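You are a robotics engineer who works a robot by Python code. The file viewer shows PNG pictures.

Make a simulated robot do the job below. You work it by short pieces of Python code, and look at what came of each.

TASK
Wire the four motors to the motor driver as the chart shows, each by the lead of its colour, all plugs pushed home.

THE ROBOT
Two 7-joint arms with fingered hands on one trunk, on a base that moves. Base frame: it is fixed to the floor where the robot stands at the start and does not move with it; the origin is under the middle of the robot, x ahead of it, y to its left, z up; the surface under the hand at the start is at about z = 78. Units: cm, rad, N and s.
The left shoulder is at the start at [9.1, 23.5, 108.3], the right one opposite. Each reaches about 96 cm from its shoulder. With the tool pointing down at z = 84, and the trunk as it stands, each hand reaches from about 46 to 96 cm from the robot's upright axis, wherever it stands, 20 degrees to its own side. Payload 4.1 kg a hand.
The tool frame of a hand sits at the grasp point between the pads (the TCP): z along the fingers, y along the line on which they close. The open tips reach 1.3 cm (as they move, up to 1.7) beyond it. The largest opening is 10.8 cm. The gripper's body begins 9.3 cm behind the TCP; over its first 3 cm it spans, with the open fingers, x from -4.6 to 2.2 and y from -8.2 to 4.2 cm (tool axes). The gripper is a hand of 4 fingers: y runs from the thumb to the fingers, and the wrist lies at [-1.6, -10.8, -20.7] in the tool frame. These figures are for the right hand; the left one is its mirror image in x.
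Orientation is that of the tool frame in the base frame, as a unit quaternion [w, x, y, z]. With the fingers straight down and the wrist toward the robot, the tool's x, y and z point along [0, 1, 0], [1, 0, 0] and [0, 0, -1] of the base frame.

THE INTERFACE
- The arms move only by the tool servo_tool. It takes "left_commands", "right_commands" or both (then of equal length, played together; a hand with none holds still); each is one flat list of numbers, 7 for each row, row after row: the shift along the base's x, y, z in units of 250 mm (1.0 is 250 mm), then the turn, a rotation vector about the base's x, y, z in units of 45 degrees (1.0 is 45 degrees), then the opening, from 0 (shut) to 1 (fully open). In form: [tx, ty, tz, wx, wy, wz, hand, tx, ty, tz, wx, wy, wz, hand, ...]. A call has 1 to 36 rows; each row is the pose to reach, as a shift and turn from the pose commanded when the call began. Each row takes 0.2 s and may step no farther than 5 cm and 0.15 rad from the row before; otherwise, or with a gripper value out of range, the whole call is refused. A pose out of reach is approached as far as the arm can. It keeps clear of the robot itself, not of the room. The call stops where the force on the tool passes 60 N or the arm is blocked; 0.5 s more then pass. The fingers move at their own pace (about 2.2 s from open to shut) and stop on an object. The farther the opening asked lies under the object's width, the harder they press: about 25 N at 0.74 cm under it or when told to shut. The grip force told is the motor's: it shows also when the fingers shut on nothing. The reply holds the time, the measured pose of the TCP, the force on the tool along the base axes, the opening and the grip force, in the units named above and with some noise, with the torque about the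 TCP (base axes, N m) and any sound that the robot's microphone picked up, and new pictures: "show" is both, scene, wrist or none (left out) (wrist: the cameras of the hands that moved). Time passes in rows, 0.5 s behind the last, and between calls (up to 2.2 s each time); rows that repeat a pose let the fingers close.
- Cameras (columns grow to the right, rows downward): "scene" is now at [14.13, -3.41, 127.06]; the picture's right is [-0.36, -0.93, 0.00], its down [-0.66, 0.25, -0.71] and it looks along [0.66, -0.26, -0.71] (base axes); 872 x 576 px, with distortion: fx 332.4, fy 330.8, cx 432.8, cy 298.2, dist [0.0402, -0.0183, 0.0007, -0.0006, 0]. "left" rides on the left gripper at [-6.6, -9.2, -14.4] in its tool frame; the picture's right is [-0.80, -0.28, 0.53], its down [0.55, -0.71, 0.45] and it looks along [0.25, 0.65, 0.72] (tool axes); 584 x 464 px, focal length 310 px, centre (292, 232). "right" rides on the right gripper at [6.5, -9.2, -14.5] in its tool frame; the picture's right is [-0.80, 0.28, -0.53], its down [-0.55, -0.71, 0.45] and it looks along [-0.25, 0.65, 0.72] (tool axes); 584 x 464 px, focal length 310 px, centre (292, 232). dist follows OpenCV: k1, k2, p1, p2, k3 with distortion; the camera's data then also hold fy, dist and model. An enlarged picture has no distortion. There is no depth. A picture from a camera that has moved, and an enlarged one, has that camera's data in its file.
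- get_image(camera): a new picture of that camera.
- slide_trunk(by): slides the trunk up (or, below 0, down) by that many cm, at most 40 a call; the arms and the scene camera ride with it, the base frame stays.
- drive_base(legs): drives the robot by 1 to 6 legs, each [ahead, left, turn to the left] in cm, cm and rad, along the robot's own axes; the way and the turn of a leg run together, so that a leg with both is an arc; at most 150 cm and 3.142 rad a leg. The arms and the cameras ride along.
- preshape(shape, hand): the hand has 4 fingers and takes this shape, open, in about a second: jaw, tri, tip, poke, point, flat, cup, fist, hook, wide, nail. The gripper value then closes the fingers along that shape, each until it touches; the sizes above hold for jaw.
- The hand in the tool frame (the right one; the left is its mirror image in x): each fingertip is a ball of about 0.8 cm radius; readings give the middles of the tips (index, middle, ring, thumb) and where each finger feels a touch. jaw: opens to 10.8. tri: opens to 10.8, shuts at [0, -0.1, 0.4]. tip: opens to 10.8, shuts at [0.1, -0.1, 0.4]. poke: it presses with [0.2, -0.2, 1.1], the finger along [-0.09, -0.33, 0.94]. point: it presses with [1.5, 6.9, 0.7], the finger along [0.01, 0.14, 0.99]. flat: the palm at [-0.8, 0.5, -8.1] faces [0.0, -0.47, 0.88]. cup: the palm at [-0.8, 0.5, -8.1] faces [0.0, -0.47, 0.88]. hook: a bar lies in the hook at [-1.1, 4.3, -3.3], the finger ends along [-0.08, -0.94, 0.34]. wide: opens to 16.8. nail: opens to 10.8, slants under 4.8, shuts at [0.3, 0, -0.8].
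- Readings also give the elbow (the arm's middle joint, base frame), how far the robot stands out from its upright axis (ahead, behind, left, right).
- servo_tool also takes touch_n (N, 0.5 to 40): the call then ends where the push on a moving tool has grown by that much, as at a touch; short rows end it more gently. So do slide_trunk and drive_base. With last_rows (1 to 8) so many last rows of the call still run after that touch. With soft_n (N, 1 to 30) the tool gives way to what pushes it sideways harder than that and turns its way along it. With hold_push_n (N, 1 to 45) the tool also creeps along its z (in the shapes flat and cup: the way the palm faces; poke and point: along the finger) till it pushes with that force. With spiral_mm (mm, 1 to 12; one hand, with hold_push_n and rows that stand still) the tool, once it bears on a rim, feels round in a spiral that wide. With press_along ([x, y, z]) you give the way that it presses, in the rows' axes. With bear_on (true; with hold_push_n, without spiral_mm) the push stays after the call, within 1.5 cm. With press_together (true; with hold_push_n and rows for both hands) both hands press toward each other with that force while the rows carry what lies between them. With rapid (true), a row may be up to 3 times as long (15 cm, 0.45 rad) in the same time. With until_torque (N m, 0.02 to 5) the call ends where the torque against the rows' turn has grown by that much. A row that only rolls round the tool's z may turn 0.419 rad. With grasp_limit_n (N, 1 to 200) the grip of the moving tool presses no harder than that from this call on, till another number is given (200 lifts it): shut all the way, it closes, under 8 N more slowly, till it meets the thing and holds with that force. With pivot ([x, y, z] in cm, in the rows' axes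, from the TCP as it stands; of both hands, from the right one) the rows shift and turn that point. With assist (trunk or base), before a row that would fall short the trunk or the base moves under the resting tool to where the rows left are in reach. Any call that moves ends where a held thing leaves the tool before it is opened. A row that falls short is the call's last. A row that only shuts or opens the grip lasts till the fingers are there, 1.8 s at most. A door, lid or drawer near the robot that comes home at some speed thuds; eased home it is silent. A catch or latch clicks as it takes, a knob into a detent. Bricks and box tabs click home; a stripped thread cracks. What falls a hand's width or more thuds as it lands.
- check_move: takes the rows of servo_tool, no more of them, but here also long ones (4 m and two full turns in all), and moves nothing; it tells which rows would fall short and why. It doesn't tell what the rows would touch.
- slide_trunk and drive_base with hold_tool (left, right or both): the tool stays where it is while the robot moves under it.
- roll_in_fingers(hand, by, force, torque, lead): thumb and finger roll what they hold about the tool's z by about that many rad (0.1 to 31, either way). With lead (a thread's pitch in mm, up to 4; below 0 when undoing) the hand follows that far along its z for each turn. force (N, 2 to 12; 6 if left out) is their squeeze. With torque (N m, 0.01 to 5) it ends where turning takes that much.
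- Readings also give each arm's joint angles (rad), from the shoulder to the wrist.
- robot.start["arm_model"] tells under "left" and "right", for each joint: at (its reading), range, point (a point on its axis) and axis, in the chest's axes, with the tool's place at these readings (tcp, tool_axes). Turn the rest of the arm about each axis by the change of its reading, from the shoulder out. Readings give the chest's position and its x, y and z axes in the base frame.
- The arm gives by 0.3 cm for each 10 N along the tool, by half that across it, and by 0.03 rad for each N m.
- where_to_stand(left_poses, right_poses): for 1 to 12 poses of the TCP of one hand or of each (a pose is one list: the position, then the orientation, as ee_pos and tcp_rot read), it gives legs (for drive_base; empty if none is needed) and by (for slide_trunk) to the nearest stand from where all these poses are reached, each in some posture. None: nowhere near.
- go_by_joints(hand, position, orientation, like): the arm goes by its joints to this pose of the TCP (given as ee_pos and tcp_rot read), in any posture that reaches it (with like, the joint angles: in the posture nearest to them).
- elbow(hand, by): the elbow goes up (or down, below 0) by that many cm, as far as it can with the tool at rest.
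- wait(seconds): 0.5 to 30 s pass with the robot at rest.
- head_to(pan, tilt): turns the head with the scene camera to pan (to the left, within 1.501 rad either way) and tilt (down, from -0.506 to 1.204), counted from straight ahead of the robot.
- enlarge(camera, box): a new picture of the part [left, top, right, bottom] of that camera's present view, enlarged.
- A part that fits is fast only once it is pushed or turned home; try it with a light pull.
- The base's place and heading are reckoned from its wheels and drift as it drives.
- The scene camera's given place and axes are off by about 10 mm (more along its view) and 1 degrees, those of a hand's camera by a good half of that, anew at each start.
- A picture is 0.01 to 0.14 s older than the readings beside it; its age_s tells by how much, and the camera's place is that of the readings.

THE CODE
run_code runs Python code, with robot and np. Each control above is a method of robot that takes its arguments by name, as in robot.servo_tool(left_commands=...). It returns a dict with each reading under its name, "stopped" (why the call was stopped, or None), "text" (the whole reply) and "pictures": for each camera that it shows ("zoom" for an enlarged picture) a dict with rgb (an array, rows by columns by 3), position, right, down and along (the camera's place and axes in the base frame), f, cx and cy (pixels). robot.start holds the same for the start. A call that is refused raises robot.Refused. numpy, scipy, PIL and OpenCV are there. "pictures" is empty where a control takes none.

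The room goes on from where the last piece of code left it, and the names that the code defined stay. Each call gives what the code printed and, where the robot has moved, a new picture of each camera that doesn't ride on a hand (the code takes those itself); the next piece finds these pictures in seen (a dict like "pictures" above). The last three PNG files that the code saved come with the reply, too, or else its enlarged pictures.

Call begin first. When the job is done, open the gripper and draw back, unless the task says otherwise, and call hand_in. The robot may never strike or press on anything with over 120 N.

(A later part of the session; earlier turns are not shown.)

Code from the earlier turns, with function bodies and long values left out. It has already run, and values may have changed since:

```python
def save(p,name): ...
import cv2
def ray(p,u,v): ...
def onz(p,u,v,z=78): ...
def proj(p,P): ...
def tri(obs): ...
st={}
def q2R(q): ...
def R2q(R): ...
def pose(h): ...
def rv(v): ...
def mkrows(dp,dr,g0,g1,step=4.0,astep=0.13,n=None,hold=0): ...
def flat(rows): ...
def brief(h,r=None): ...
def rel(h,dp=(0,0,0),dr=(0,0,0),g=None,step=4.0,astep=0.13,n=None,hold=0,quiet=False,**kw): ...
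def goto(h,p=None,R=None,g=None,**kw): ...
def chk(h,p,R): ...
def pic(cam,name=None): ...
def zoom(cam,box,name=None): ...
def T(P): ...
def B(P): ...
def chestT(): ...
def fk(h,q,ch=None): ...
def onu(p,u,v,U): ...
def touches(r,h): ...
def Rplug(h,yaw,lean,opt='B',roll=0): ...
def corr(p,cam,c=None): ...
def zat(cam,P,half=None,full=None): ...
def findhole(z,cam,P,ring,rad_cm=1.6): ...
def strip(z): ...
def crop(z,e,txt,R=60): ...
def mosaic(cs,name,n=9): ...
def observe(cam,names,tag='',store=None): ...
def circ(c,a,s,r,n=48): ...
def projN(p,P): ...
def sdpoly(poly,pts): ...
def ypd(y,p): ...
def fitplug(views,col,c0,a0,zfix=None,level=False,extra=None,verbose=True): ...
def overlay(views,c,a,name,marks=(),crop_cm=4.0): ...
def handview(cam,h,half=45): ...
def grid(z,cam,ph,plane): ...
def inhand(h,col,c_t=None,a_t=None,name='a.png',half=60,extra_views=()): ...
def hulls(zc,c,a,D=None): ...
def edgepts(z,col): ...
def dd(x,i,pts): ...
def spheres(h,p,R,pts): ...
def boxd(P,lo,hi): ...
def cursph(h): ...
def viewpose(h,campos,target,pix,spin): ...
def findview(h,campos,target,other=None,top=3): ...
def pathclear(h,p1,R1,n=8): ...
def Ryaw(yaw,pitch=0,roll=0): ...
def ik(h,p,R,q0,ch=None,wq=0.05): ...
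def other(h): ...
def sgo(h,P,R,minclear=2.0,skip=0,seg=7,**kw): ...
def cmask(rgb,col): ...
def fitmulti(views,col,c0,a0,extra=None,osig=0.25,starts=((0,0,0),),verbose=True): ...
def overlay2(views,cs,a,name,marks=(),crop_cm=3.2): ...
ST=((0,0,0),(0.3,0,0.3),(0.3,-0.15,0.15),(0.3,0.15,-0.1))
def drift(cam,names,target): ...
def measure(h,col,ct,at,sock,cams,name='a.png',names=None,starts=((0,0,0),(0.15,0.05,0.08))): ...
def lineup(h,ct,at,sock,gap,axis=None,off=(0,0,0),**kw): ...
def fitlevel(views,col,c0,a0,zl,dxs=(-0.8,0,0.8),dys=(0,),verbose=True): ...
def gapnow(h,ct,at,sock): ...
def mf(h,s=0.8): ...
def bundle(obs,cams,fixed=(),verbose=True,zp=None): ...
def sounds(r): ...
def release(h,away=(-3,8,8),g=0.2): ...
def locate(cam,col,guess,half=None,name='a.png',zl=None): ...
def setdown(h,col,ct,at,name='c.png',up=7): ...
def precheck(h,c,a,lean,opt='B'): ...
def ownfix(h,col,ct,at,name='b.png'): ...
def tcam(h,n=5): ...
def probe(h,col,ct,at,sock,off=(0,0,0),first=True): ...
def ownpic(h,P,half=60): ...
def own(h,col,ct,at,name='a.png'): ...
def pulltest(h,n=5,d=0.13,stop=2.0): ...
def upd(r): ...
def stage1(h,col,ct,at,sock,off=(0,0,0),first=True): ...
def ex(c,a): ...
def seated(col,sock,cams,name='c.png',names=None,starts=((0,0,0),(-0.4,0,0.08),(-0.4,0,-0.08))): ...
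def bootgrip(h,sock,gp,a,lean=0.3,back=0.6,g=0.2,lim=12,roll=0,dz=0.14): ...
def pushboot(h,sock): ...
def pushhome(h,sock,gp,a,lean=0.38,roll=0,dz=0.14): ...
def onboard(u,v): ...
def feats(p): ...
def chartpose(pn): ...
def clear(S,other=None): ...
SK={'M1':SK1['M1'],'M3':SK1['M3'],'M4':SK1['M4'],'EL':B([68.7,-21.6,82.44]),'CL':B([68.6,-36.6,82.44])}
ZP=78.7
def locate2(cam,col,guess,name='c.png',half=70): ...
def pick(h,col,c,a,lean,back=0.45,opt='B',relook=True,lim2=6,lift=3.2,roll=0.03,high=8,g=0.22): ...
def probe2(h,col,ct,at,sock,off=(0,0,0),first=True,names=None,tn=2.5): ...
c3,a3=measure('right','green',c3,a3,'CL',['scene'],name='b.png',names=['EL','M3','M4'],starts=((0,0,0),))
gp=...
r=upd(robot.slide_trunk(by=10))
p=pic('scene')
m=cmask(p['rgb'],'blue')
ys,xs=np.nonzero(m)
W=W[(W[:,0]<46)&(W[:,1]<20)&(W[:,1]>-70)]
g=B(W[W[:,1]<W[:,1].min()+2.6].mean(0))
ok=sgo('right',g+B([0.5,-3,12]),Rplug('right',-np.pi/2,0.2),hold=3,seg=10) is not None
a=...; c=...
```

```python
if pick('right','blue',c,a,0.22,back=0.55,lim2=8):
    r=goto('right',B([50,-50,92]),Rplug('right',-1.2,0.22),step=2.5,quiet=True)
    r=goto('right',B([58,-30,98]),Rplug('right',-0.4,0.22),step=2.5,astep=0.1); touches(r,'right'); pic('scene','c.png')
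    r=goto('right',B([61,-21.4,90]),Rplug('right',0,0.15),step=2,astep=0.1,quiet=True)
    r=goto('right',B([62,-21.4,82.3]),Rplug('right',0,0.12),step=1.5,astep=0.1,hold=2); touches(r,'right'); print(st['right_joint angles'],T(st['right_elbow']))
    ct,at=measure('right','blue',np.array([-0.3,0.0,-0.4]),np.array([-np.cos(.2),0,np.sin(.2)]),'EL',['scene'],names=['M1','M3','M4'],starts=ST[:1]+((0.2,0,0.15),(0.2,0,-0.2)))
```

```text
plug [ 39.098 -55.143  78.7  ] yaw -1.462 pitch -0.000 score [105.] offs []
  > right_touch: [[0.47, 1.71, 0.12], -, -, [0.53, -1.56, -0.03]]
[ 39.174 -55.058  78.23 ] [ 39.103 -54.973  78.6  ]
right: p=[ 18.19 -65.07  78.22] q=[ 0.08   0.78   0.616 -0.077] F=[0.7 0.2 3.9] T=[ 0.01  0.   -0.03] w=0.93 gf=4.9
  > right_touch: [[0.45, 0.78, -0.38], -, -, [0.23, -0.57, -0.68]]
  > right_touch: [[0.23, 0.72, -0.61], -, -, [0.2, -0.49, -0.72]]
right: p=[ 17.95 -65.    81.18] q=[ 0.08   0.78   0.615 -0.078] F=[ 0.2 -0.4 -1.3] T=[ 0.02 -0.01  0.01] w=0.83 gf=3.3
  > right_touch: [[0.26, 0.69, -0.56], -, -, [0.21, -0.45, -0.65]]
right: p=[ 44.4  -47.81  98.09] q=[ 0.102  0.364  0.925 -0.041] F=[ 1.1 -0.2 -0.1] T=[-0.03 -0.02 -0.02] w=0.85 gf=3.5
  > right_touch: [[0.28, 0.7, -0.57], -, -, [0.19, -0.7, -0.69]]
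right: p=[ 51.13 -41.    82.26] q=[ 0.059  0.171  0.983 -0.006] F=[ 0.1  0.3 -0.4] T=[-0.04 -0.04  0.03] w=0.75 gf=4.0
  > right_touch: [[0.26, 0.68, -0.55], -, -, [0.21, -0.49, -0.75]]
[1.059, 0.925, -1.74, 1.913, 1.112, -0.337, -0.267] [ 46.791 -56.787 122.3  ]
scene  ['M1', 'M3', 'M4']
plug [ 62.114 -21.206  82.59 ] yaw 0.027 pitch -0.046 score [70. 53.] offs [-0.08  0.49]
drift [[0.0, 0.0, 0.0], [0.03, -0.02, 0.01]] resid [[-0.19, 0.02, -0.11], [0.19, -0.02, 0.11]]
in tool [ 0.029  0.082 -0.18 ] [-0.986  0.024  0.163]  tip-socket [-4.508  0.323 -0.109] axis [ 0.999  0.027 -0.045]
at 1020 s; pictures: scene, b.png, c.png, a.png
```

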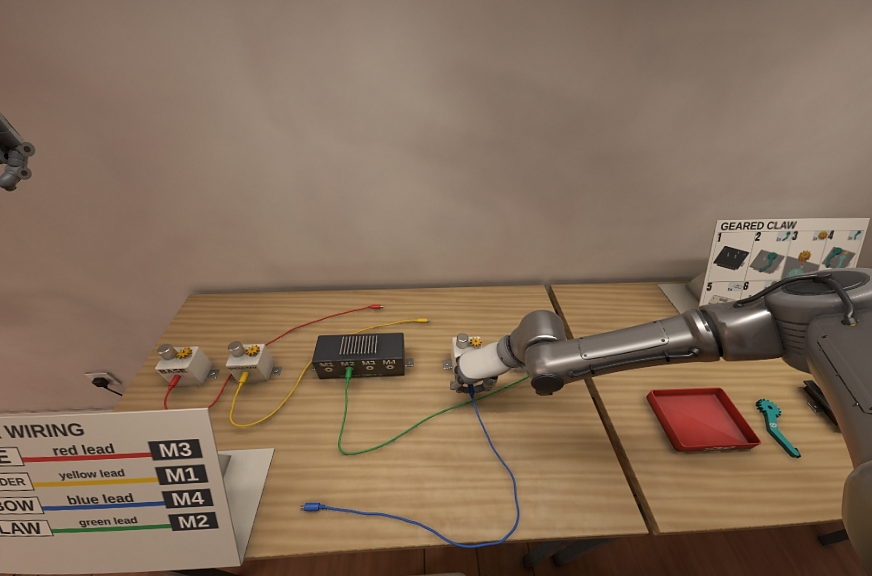

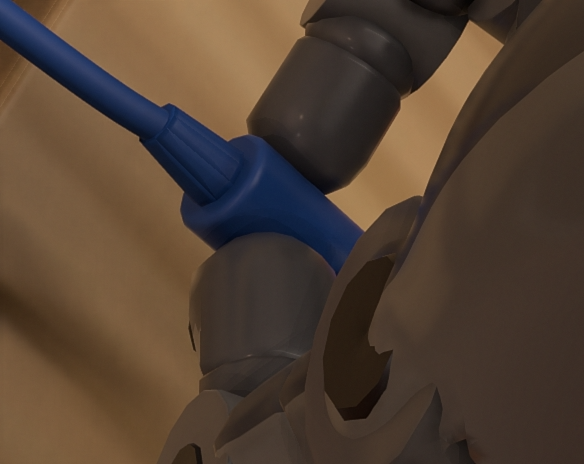

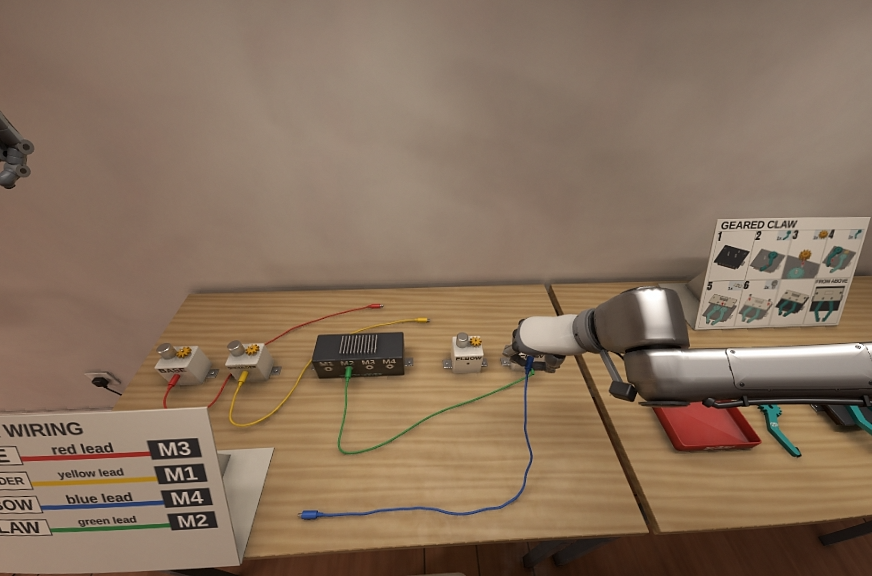

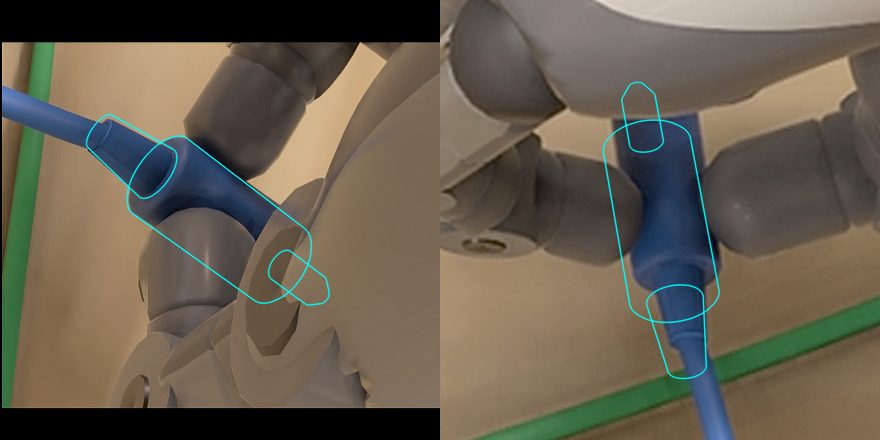

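```python
r=upd(robot.slide_trunk(by=-14,hold_tool='right')); print(r['stopped'],st['chest position'],T(st['right_elbow']),T(pose('left')[0])); upd(robot.wait(seconds=0.5)); brief('right'); print(st.get('right_touch'))
def cmask(rgb,col):
    h=cv2.cvtColor(cv2.GaussianBlur(np.asarray(rgb,np.uint8),(0,0),1.0),cv2.COLOR_RGB2HSV).astype(int); H,S,V=h[...,0],h[...,1],h[...,2]
    if col=='yellow': m=(H>=15)&(H<=32)&(S>185)&(V>32)
    if col=='red': m=((H<=6)|(H>=172))&(S>150)&(V>25)
    if col=='green': m=(H>=40)&(H<=90)&(S>80)&(V>15)
    if col=='blue': m=(H>=98)&(H<=130)&(S>55)&(V>12)
    return cv2.morphologyEx(cv2.morphologyEx(m.astype(np.uint8),cv2.MORPH_OPEN,np.ones((3,3),np.uint8)),cv2.MORPH_CLOSE,np.ones((5,5),np.uint8))
ct,at=measure('right','blue',np.array([-0.3,0.0,-0.4]),np.array([-np.cos(.2),0,np.sin(.2)]),'EL',['scene'],names=['M1','M3','M4'],starts=((0,0,0),(0.3,0,0),(0.2,0,0.15),(0.2,0,-0.15)))
```

```text
None [5.71, -12.33, 117.62] [ 46.348 -59.508 118.77 ] [ 61.067  37.365 118.06 ]
right: p=[ 51.2  -40.91  82.34] q=[ 0.059  0.171  0.983 -0.006] F=[-0.4 -0.5 -0.6] T=[0.02 0.   0.01] w=0.75 gf=4.0
[[0.32, 0.58, -0.59], None, None, [0.22, -0.61, -0.73]]
scene  ['M1', 'M3', 'M4']
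plug [ 62.239 -21.072  82.556] yaw 0.020 pitch -0.020 score [96. 86.] offs [0.11 0.04]
drift [[0.0, 0.0, 0.0], [-0.01, 0.01, -0.0]] resid [[-0.02, -0.0, -0.02], [0.02, 0.01, 0.01]]
in tool [-0.147 -0.025 -0.291] [-0.99   0.018  0.138]  tip-socket [-4.308  0.309  0.158] axis [ 1.    0.02 -0.02]
at 1023 s; pictures: scene, a.png
```

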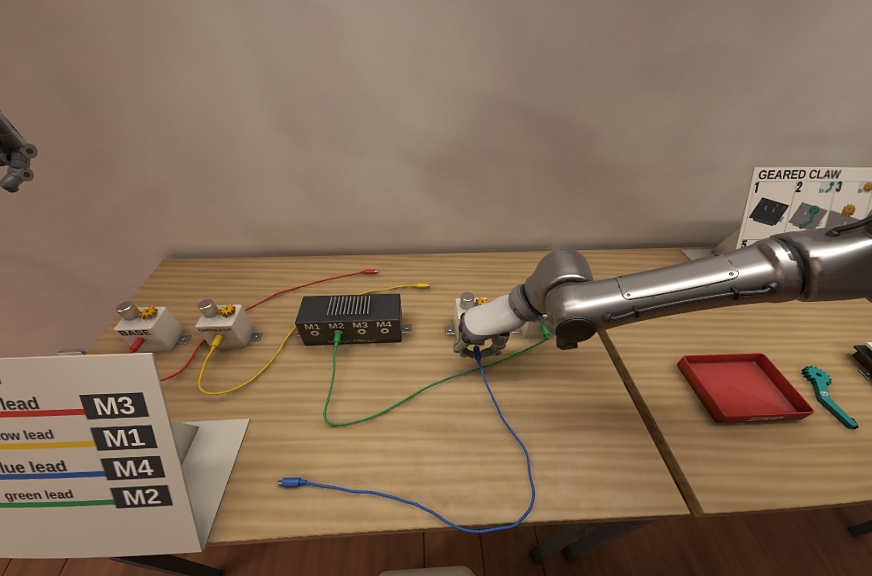

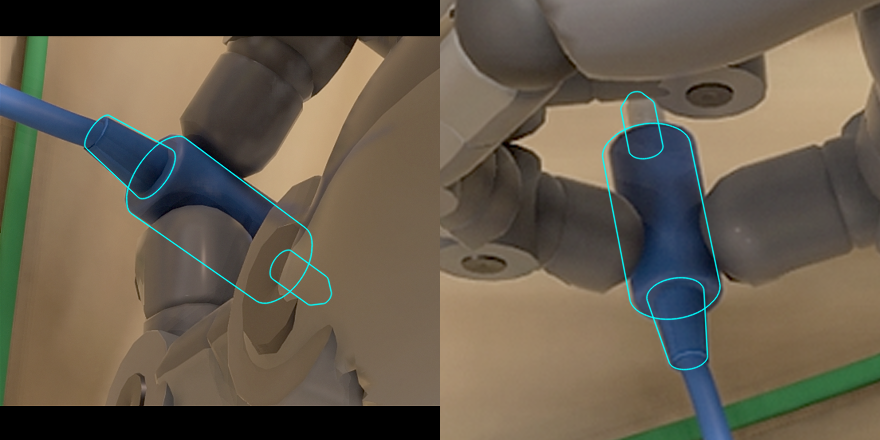

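```python
import inspect
print(ct,at)
print({k:np.round(T(v),2) for k,v in SK.items()})
```

```text
[-0.147 -0.025 -0.291] [-0.99   0.018  0.138]
{'M1': array([68.85, 11.85, 82.36]), 'M3': array([68.82,  2.2 , 82.37]), 'M4': array([68.82, -2.61, 82.39]), 'EL': array([ 68.73, -21.41,  82.44]), 'CL': array([ 68.71, -36.42,  82.38])}
at 1023 s; pictures: none, as the robot has not moved
```

```python
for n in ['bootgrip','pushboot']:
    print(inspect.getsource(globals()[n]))
h='right'
ct,at=probe2(h,'blue',ct,at,'EL',names=['M1','M3','M4'])
```

```text
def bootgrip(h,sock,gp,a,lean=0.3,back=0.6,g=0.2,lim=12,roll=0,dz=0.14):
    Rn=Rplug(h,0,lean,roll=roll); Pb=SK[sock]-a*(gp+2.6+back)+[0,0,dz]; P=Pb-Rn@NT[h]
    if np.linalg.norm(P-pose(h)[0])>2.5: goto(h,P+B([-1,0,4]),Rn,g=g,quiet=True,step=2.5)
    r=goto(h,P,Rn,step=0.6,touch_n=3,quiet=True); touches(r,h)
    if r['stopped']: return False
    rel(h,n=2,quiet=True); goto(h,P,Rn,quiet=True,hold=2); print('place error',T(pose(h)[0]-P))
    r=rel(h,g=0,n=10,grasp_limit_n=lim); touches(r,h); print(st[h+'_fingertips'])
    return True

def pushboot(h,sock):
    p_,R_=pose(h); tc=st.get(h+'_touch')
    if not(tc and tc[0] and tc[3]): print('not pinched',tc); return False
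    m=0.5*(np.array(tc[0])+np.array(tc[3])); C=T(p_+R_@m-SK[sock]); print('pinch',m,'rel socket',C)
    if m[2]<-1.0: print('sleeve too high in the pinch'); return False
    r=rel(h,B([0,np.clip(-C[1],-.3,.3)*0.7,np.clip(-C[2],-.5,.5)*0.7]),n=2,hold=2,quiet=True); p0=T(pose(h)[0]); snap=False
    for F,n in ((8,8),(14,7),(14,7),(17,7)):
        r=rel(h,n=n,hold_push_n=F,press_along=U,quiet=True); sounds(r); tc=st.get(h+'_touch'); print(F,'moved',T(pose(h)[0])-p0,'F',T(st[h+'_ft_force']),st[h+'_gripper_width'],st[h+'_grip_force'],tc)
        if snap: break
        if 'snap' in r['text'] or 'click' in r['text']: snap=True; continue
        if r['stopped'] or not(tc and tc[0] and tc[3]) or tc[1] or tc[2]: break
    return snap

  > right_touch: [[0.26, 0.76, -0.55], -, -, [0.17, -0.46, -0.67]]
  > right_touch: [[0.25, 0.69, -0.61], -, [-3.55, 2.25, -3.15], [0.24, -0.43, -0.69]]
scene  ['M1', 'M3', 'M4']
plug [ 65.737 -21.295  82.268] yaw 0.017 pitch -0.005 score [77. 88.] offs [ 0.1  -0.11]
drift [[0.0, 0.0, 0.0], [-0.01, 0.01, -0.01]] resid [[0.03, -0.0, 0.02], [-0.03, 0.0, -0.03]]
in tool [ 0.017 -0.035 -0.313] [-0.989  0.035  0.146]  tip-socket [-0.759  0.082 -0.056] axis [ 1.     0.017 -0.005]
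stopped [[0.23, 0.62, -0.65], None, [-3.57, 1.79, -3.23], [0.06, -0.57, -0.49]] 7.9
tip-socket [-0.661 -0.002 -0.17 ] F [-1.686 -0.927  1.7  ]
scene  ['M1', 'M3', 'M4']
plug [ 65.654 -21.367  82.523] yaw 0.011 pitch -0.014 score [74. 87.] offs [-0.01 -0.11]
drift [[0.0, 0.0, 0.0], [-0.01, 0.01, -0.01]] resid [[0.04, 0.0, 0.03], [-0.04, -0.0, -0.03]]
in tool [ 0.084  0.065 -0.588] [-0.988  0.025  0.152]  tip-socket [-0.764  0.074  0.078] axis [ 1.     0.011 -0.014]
at 1031 s; pictures: scene, a.png, b.png
```

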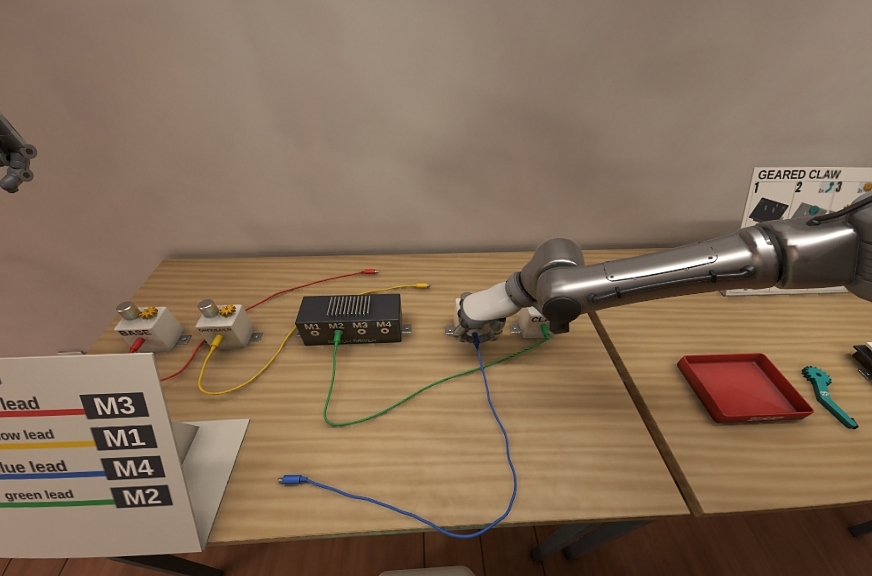

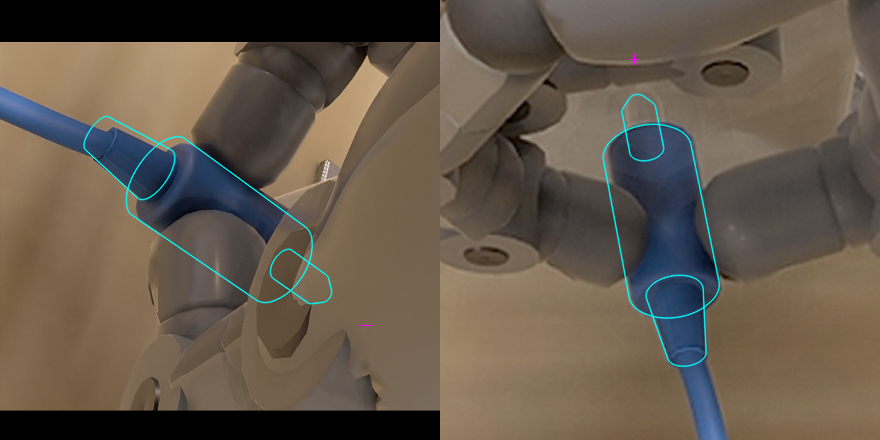

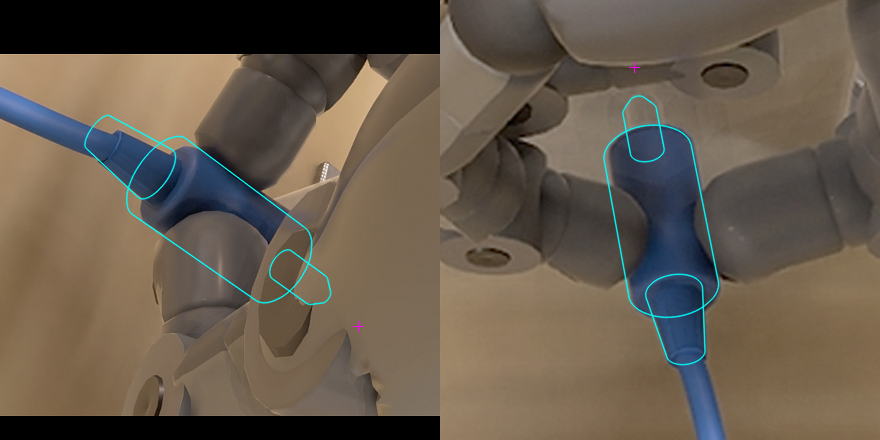

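```python
r=rel(h,B([-0.8,0,0]),step=0.3,quiet=True,hold=2); touches(r,h)
ct,at=measure(h,'blue',ct,at,'EL',['scene'],name='a.png',names=['M1','M3','M4'],starts=((0,0,0),))
axu=B([np.cos(0.12),0,np.sin(0.12)])
r=lineup(h,ct,at,'EL',1.0,axis=axu,off=(0,0,0.10),astep=0.04,quiet=True)
upd(robot.wait(seconds=0.5))
ct,at=measure(h,'blue',ct,at,'EL',['scene'],name='b.png',names=['M1','M3','M4'],starts=((0,0,0),))
print(st['right_grip_force'],st.get('right_touch'))
```

```text
> right_touch: [[0.36, 0.54, -0.48], -, -, [0.23, -0.52, -0.6]]
scene  ['M1', 'M3', 'M4']
plug [ 64.811 -21.48   82.306] yaw 0.036 pitch -0.020 score [83. 84.] offs [-0.09 -0.19]
drift [[0.0, 0.0, 0.0], [-0.01, 0.01, -0.0]] resid [[0.08, 0.01, 0.06], [-0.08, -0.01, -0.06]]
in tool [ 0.038  0.117 -0.36 ] [-0.987  0.05   0.155]  tip-socket [-1.519  0.076 -0.203] axis [ 0.999  0.036 -0.02 ]
  > right_touch: [[0.34, 0.52, -0.47], -, -, [0.12, -0.53, -0.54]]
scene  ['M1', 'M3', 'M4']
plug [ 65.104 -21.411  81.809] yaw -0.043 pitch 0.169 score [71. 56.] offs [0.03 0.16]
drift [[0.0, 0.0, 0.0], [-0.01, 0.01, -0.0]] resid [[-0.06, 0.01, -0.05], [0.06, -0.01, 0.05]]
in tool [ 0.372  0.03  -0.293] [-0.994  0.008  0.109]  tip-socket [-1.487 -0.113 -0.261] axis [ 0.985 -0.042  0.168]
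3.1 [[0.12, 0.6, -0.62], None, None, [0.14, -0.61, -0.45]]
at 1036 s; pictures: scene, a.png, b.png
```

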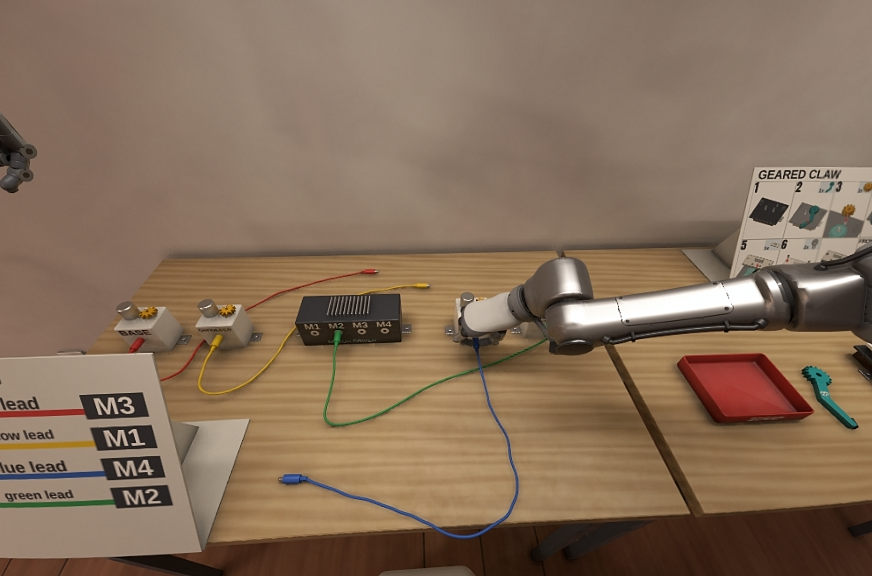

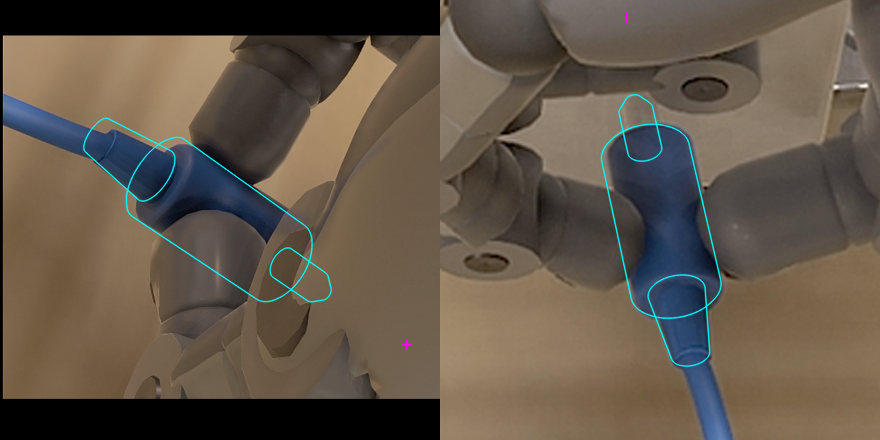

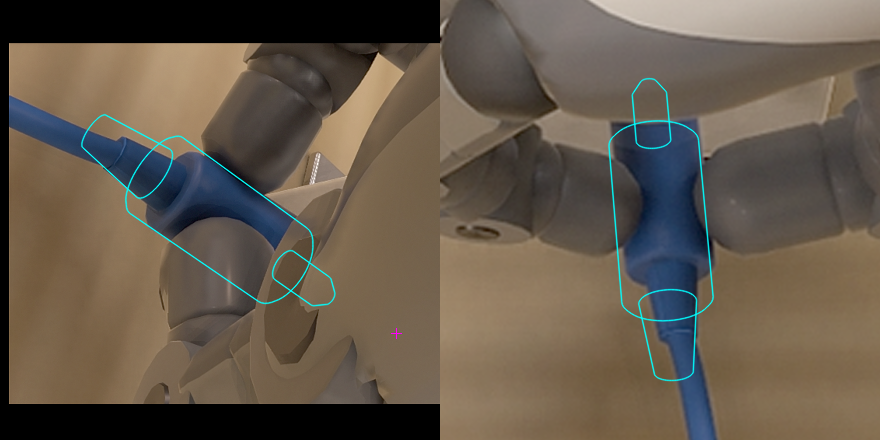

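```python
c_,a_=measure(h,'blue',np.array([-0.15,0,-0.3]),np.array([-0.989,0.02,0.145]),'EL',['scene'],name='b.png',names=['M1','M3','M4'],starts=((0,0,0),(0.2,0,0),(-0.2,0,0)))
```

```text
scene  ['M1', 'M3', 'M4']
plug [ 65.341 -21.442  81.872] yaw -0.042 pitch 0.185 score [78. 58.] offs [0.03 0.42]
drift [[0.0, 0.0, 0.0], [-0.01, 0.01, -0.0]] resid [[-0.16, 0.03, -0.12], [0.16, -0.03, 0.13]]
in tool [ 0.26   0.003 -0.28 ] [-0.996  0.008  0.093]  tip-socket [-1.383 -0.145 -0.205] axis [ 0.982 -0.042  0.184]
at 1036 s; pictures: b.png
```

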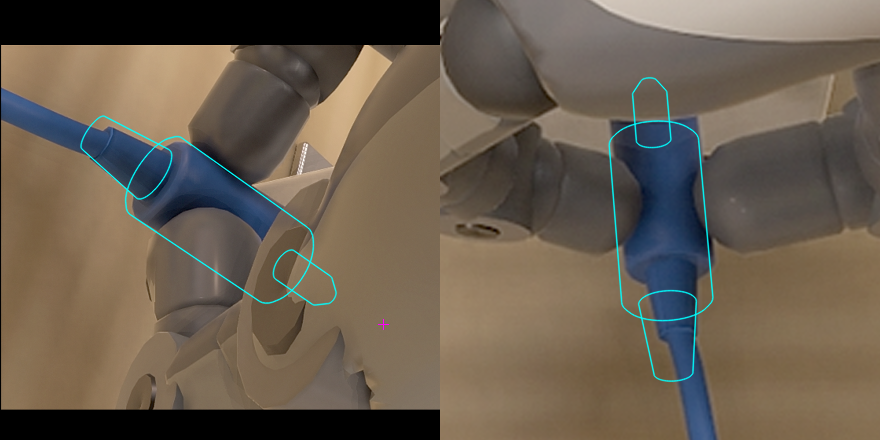

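```python
_edgepts=edgepts; CUTP=None
def edgepts(z,col,*a,**k):
    pts=_edgepts(z,col,*a,**k)
    if CUTP is not None and z['rgb'].shape[1]>700:
        zc=corr(z,'scene'); y=proj(zc,CUTP)[1]; pts=pts[pts[:,1]>y]
    return pts
def measure_cut(h,col,ct,at,sock,cut=0.5,**kw):
    global CUTP
    p_,R_=pose(h); CUTP=p_+R_@(ct+cut*at)+[0,0,0.3]
    try: return measure(h,col,ct,at,sock,['scene'],**kw)
    finally: CUTP=None
c_,a_=measure_cut(h,'blue',np.array([-0.15,0,-0.3]),np.array([-0.989,0.02,0.145]),'EL',cut=0.3,name='b.png',names=['M1','M3','M4'],starts=((0,0,0),(0.2,0,0),(-0.2,0,0)))
```

```text
scene  ['M1', 'M3', 'M4']
plug [ 65.314 -21.435  81.861] yaw -0.018 pitch 0.151 score [76. 61.] offs [-0.01 -0.17]
drift [[0.0, 0.0, 0.0], [-0.01, 0.01, -0.0]] resid [[0.06, -0.01, 0.05], [-0.06, 0.01, -0.05]]
in tool [-0.028  0.056 -0.26 ] [-0.991  0.032  0.127]  tip-socket [-1.084 -0.054 -0.222] axis [ 0.988 -0.018  0.15 ]
at 1036 s; pictures: b.png
```

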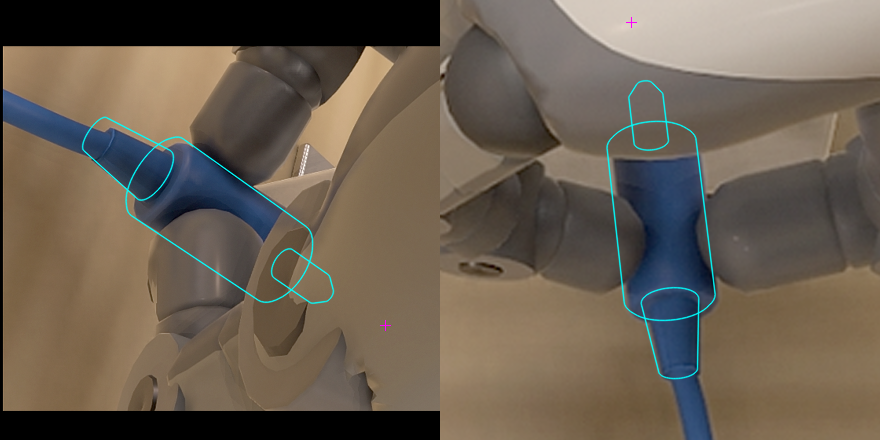

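```python
ct,at=c_,a_
pa=0.10; axu=B([np.cos(pa),0,np.sin(pa)])
r=lineup(h,ct,at,'EL',0.5,axis=axu,off=(0,0,0.5*np.sin(pa)),astep=0.04,quiet=True)
upd(robot.wait(seconds=0.5))
ct,at=measure_cut(h,'blue',ct,at,'EL',cut=0.4,name='a.png',names=['M1','M3','M4'],starts=((0,0,0),))
print(st['right_grip_force'],st.get('right_touch'),T(st['right_ft_force']))
```

```text
> right_touch: [[0.2, 0.64, -0.61], -, -, [-0.01, -0.61, -0.54]]
scene  ['M1', 'M3', 'M4']
plug [ 65.791 -21.389  82.056] yaw 0.003 pitch 0.070 score [73. 54.] offs [ 0.02 -0.27]
drift [[0.0, 0.0, 0.0], [-0.01, 0.01, -0.0]] resid [[0.1, -0.01, 0.08], [-0.1, 0.01, -0.08]]
in tool [ 0.085  0.025 -0.213] [-0.988  0.043  0.151]  tip-socket [-0.582  0.013 -0.134] axis [0.998 0.003 0.07 ]
3.8 [[0.21, 0.58, -0.52], None, None, [0.22, -0.64, -0.51]] [ 1.118 -0.447  1.   ]
at 1038 s; pictures: scene, a.png
```

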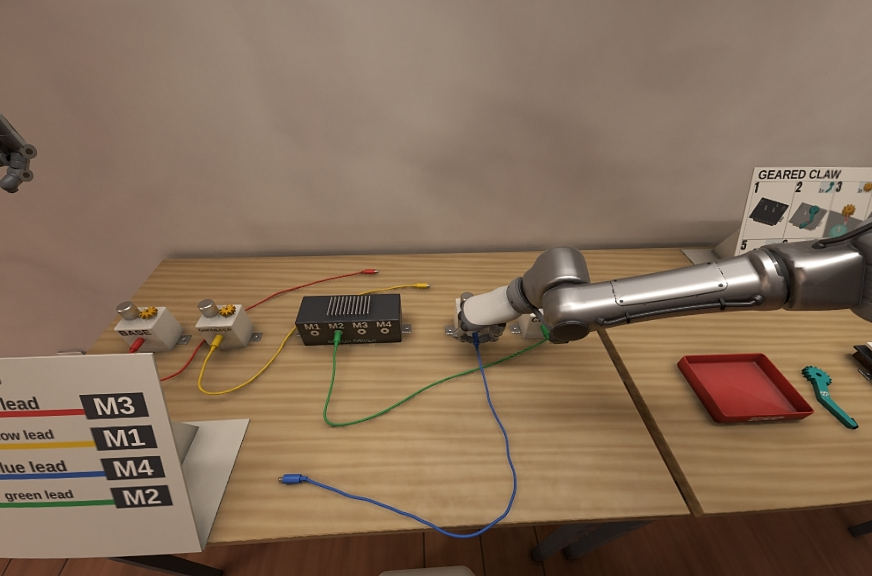

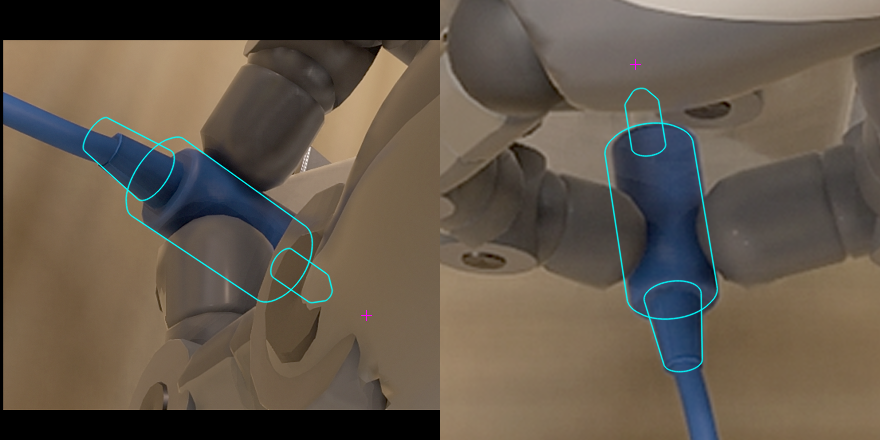

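```python
for s in (0.0,0.15,0.3):
    c_,a_=measure_cut(h,'blue',np.array([-0.03,0.05,-0.26]),np.array([-0.99,0.035,0.135]),'EL',cut=0.8,name='a%d.png'%(s*100),names=['M1','M3','M4'],starts=((s,0,0),))
```

```text
scene  ['M1', 'M3', 'M4']
plug [ 65.8   -21.391  82.062] yaw -0.001 pitch 0.077 score [73. 62.] offs [ 0.03 -0.26]
drift [[0.0, 0.0, 0.0], [-0.01, 0.01, -0.0]] resid [[0.1, -0.01, 0.08], [-0.1, 0.01, -0.08]]
in tool [ 0.083  0.018 -0.224] [-0.989  0.039  0.143]  tip-socket [-0.583 -0.002 -0.106] axis [ 0.997 -0.001  0.077]
scene  ['M1', 'M3', 'M4']
plug [ 65.927 -21.393  82.07 ] yaw -0.000 pitch 0.085 score [76. 62.] offs [ 0.04 -0.16]
drift [[0.0, 0.0, 0.0], [-0.01, 0.01, -0.0]] resid [[0.06, -0.0, 0.04], [-0.06, 0.01, -0.05]]
in tool [ 0.011  0.01  -0.197] [-0.99   0.04   0.136]  tip-socket [-0.509 -0.012 -0.099] axis [ 0.996 -0.     0.085]
scene  ['M1', 'M3', 'M4']
plug [ 65.989 -21.395  82.075] yaw 0.001 pitch 0.087 score [77. 63.] offs [ 0.05 -0.11]
drift [[0.0, 0.0, 0.0], [-0.01, 0.01, -0.0]] resid [[0.04, -0.0, 0.03], [-0.04, 0.0, -0.03]]
in tool [-0.024  0.007 -0.184] [-0.99   0.041  0.133]  tip-socket [-0.473 -0.013 -0.099] axis [0.996 0.001 0.087]
at 1038 s; pictures: a0.png, a15.png, a30.png
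```

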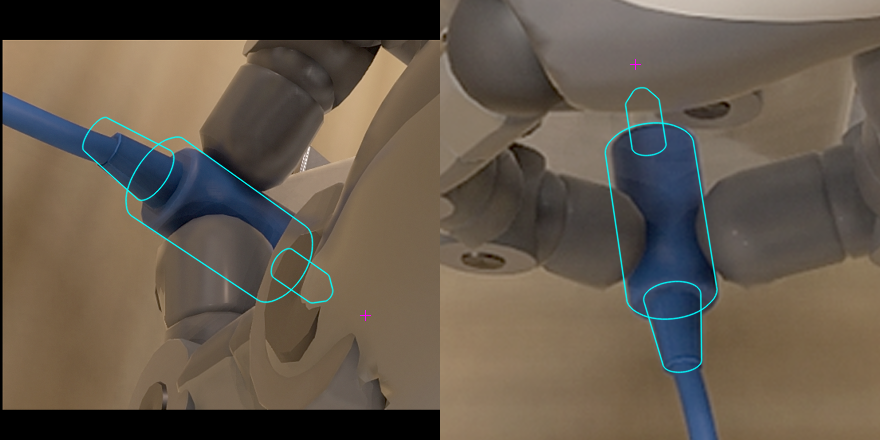

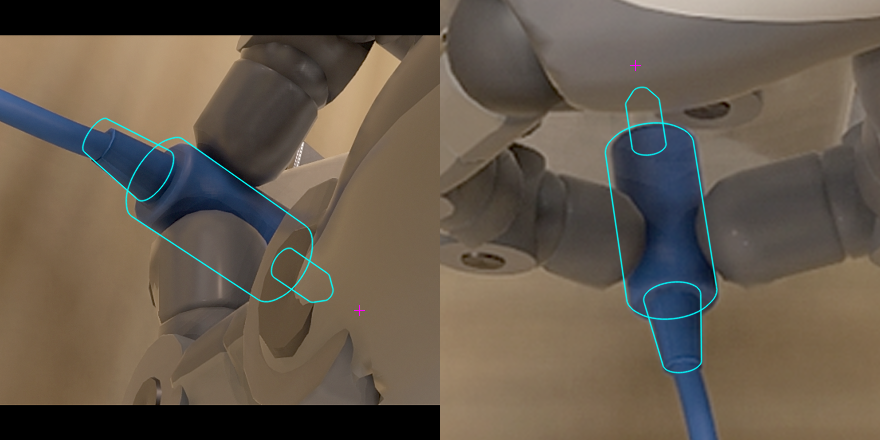

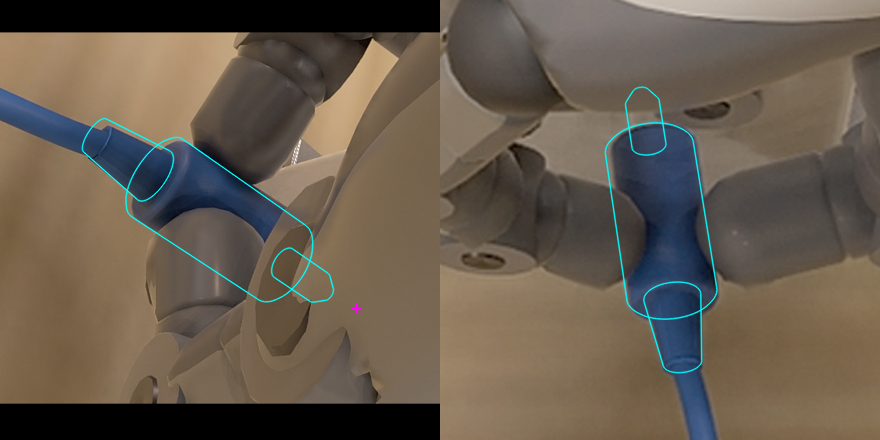

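```python
ct,at=c_,a_
S3=((0,0,0),(0.15,0,0),(0.3,0,0))
r=rel(h,[0,0,0.07],n=1,hold=1,quiet=True)
r=rel(h,B([1.0,0,0]),step=0.08,touch_n=2.5,quiet=True); print('stopped' if r['stopped'] else 'no touch',st.get(h+'_touch'),st[h+'_grip_force']); upd(robot.wait(seconds=0.5)); gapnow(h,ct,at,'EL')
c_,a_=measure_cut(h,'blue',ct,at,'EL',cut=0.8,name='a.png',names=['M1','M3','M4'],starts=S3)
```

```text
stopped [[0.38, 0.58, -0.52], None, [-3.05, 2.13, -3.06], [0.13, -0.55, -0.44]] 5.2
tip-socket [-0.028 -0.067  0.1  ] F [-0.079 -0.666  1.8  ]
scene  ['M1', 'M3', 'M4']
plug [ 66.609 -21.359  82.206] yaw 0.015 pitch 0.133 score [98. 70.] offs [0.09 0.02]
drift [[0.0, 0.0, 0.0], [-0.01, 0.01, -0.01]] resid [[-0.01, -0.0, -0.01], [0.01, 0.0, 0.01]]
in tool [-0.093  0.066 -0.106] [-0.995  0.056  0.088]  tip-socket [0.046 0.022 0.144] axis [0.991 0.015 0.133]
at 1041 s; pictures: scene, a.png
```

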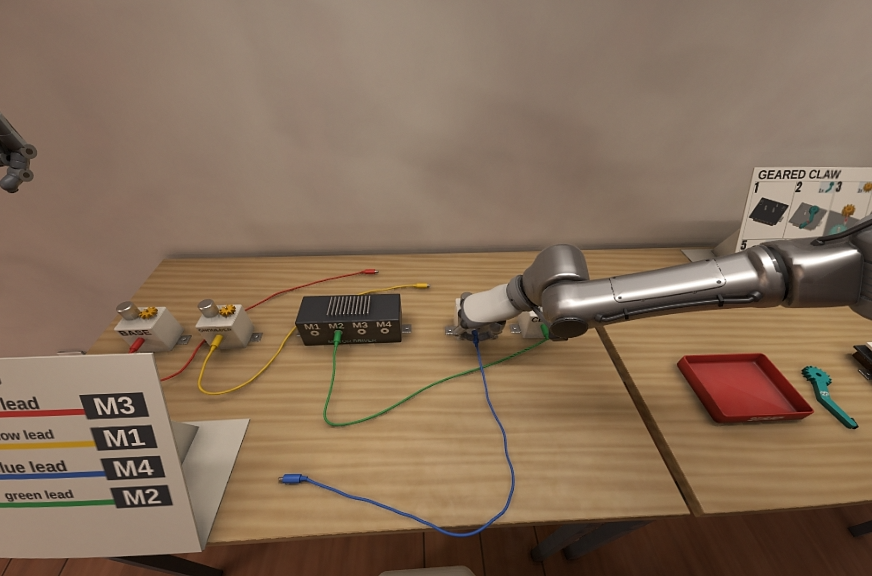

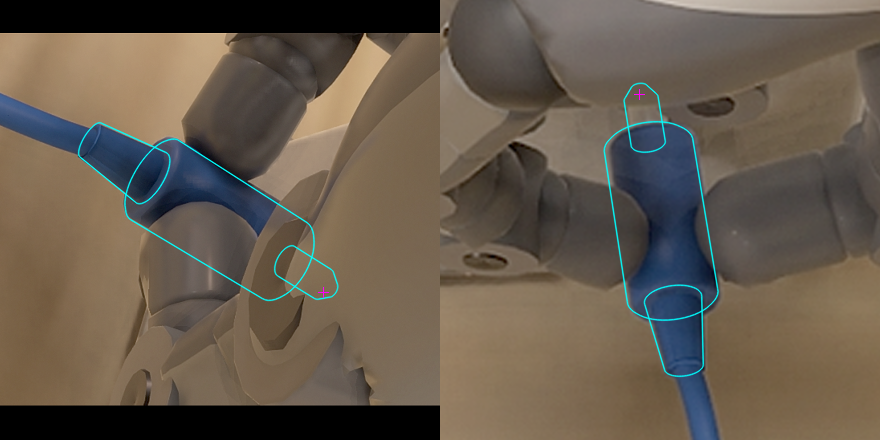

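```python
ct,at=c_,a_
r=rel(h,[0,0,-0.09],n=1,hold=1,quiet=True)
r=rel(h,B([0.5,0,0]),step=0.06,touch_n=4.5,quiet=True); print('stopped' if r['stopped'] else 'no touch',st.get(h+'_touch'),st[h+'_grip_force']); upd(robot.wait(seconds=0.5)); gapnow(h,ct,at,'EL')
c_,a_=measure_cut(h,'blue',ct,at,'EL',cut=0.8,name='a.png',names=['M1','M3','M4'],starts=S3)
```

```text
stopped [[0.25, 0.59, -0.47], None, [-3.04, 1.83, -3.1], [-0.07, -0.55, -0.29]] 7.8
tip-socket [0.184 0.055 0.059] F [-1.133  1.08   1.3  ]
scene  ['M1', 'M3', 'M4']
plug [ 66.764 -21.346  82.239] yaw 0.033 pitch 0.143 score [94. 68.] offs [0.13 0.05]
drift [[0.0, 0.0, 0.0], [-0.01, 0.01, -0.01]] resid [[-0.02, -0.0, -0.02], [0.02, 0.0, 0.02]]
in tool [-0.105  0.027 -0.254] [-0.994  0.072  0.079]  tip-socket [0.158 0.052 0.225] axis [0.989 0.033 0.143]
at 1045 s; pictures: scene, a.png
```

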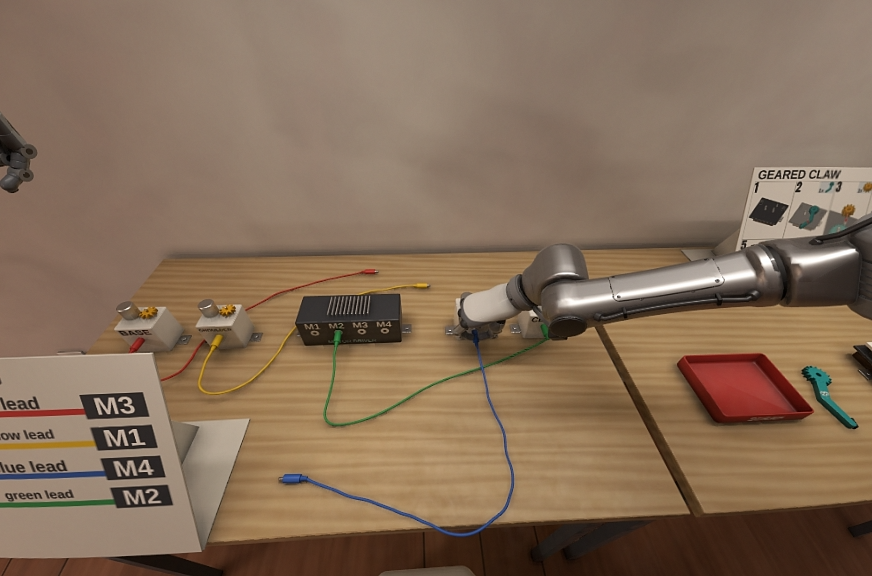

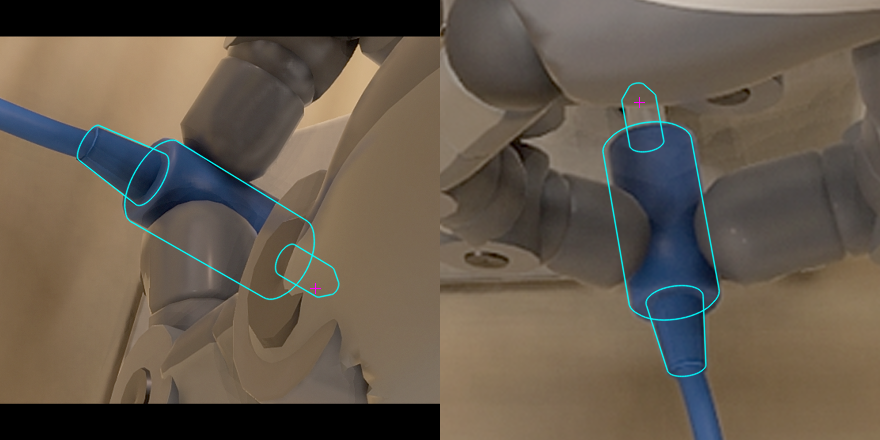

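```python
ct,at=c_,a_
r=rel(h,B([-0.1,-0.03,-0.17]),n=2,hold=2,quiet=True); print(T(st['right_mean force']),st.get(h+'_touch'),st[h+'_grip_force'])
c_,a_=measure_cut(h,'blue',ct,at,'EL',cut=0.8,name='b.png',names=['M1','M3','M4'],starts=S3)
```

```text
[ 1.612 -0.227  6.07 ] [[0.2, 0.57, -0.49], None, [-3.09, 1.75, -3.11], [-0.16, -0.56, -0.31]] 8.2
scene  ['M1', 'M3', 'M4']
plug [ 66.699 -21.392  82.291] yaw 0.034 pitch 0.178 score [97. 64.] offs [0.04 0.04]
drift [[0.0, 0.0, 0.0], [-0.01, 0.01, -0.01]] resid [[-0.02, 0.0, -0.02], [0.02, 0.0, 0.02]]
in tool [-0.133  0.024 -0.234] [-0.996  0.074  0.046]  tip-socket [0.157 0.073 0.269] axis [0.984 0.033 0.177]
at 1046 s; pictures: scene, b.png
```

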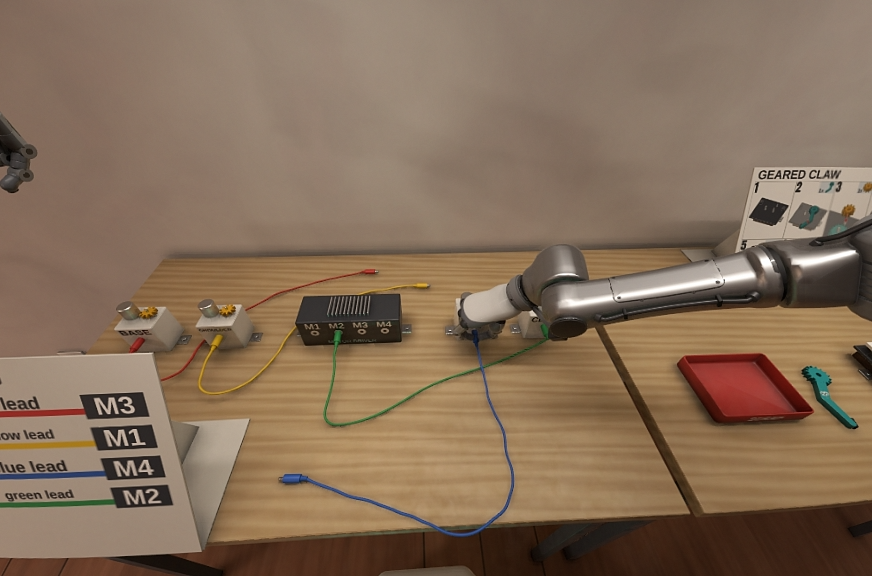

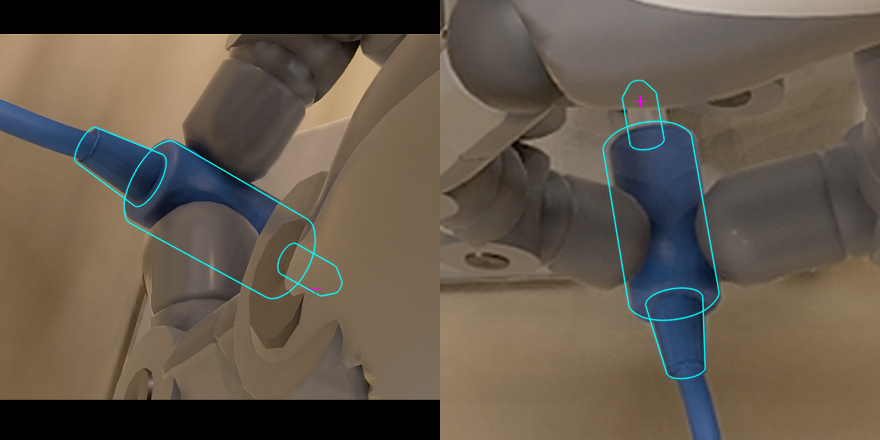

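```python
ct,at=c_,a_
r=rel(h,[0,0,0.15],n=1,hold=1,quiet=True)
r=rel(h,B([-1.5,0,0.1]),step=0.2,quiet=True,hold=1); touches(r,h)
r=rel(h,B([-5,0,0]),step=1.0,quiet=True,hold=1); touches(r,h)
ct,at=own(h,'blue',ct,at,name='a.png')
p_,R_=pose(h); a=R_@at; print(T(a))
w=np.cross(a,B([1,0,0])); r=rel(h,dr=w,astep=0.05,quiet=True); touches(r,h)
c,a=setdown(h,'blue',ct,at)
```

```text
> right_touch: [[0.15, 0.55, -0.41], -, -, [-0.14, -0.52, -0.31]]
  > right_touch: [[0.08, 0.54, -0.43], -, -, [0.17, -0.47, -0.38]]
own view: c [-0.037  0.018  0.099] a [-0.995  0.072 -0.074]
[0.956 0.032 0.291]
  > right_touch: [[0.11, 0.58, -0.37], -, -, [0.2, -0.51, -0.48]]
[ 60.079 -21.637  78.67 ] True
plug [ 60.135 -22.031  78.699] yaw 0.357 pitch -0.000 score [284.] offs []
at 1061 s; pictures: scene, a.png, c.png
```

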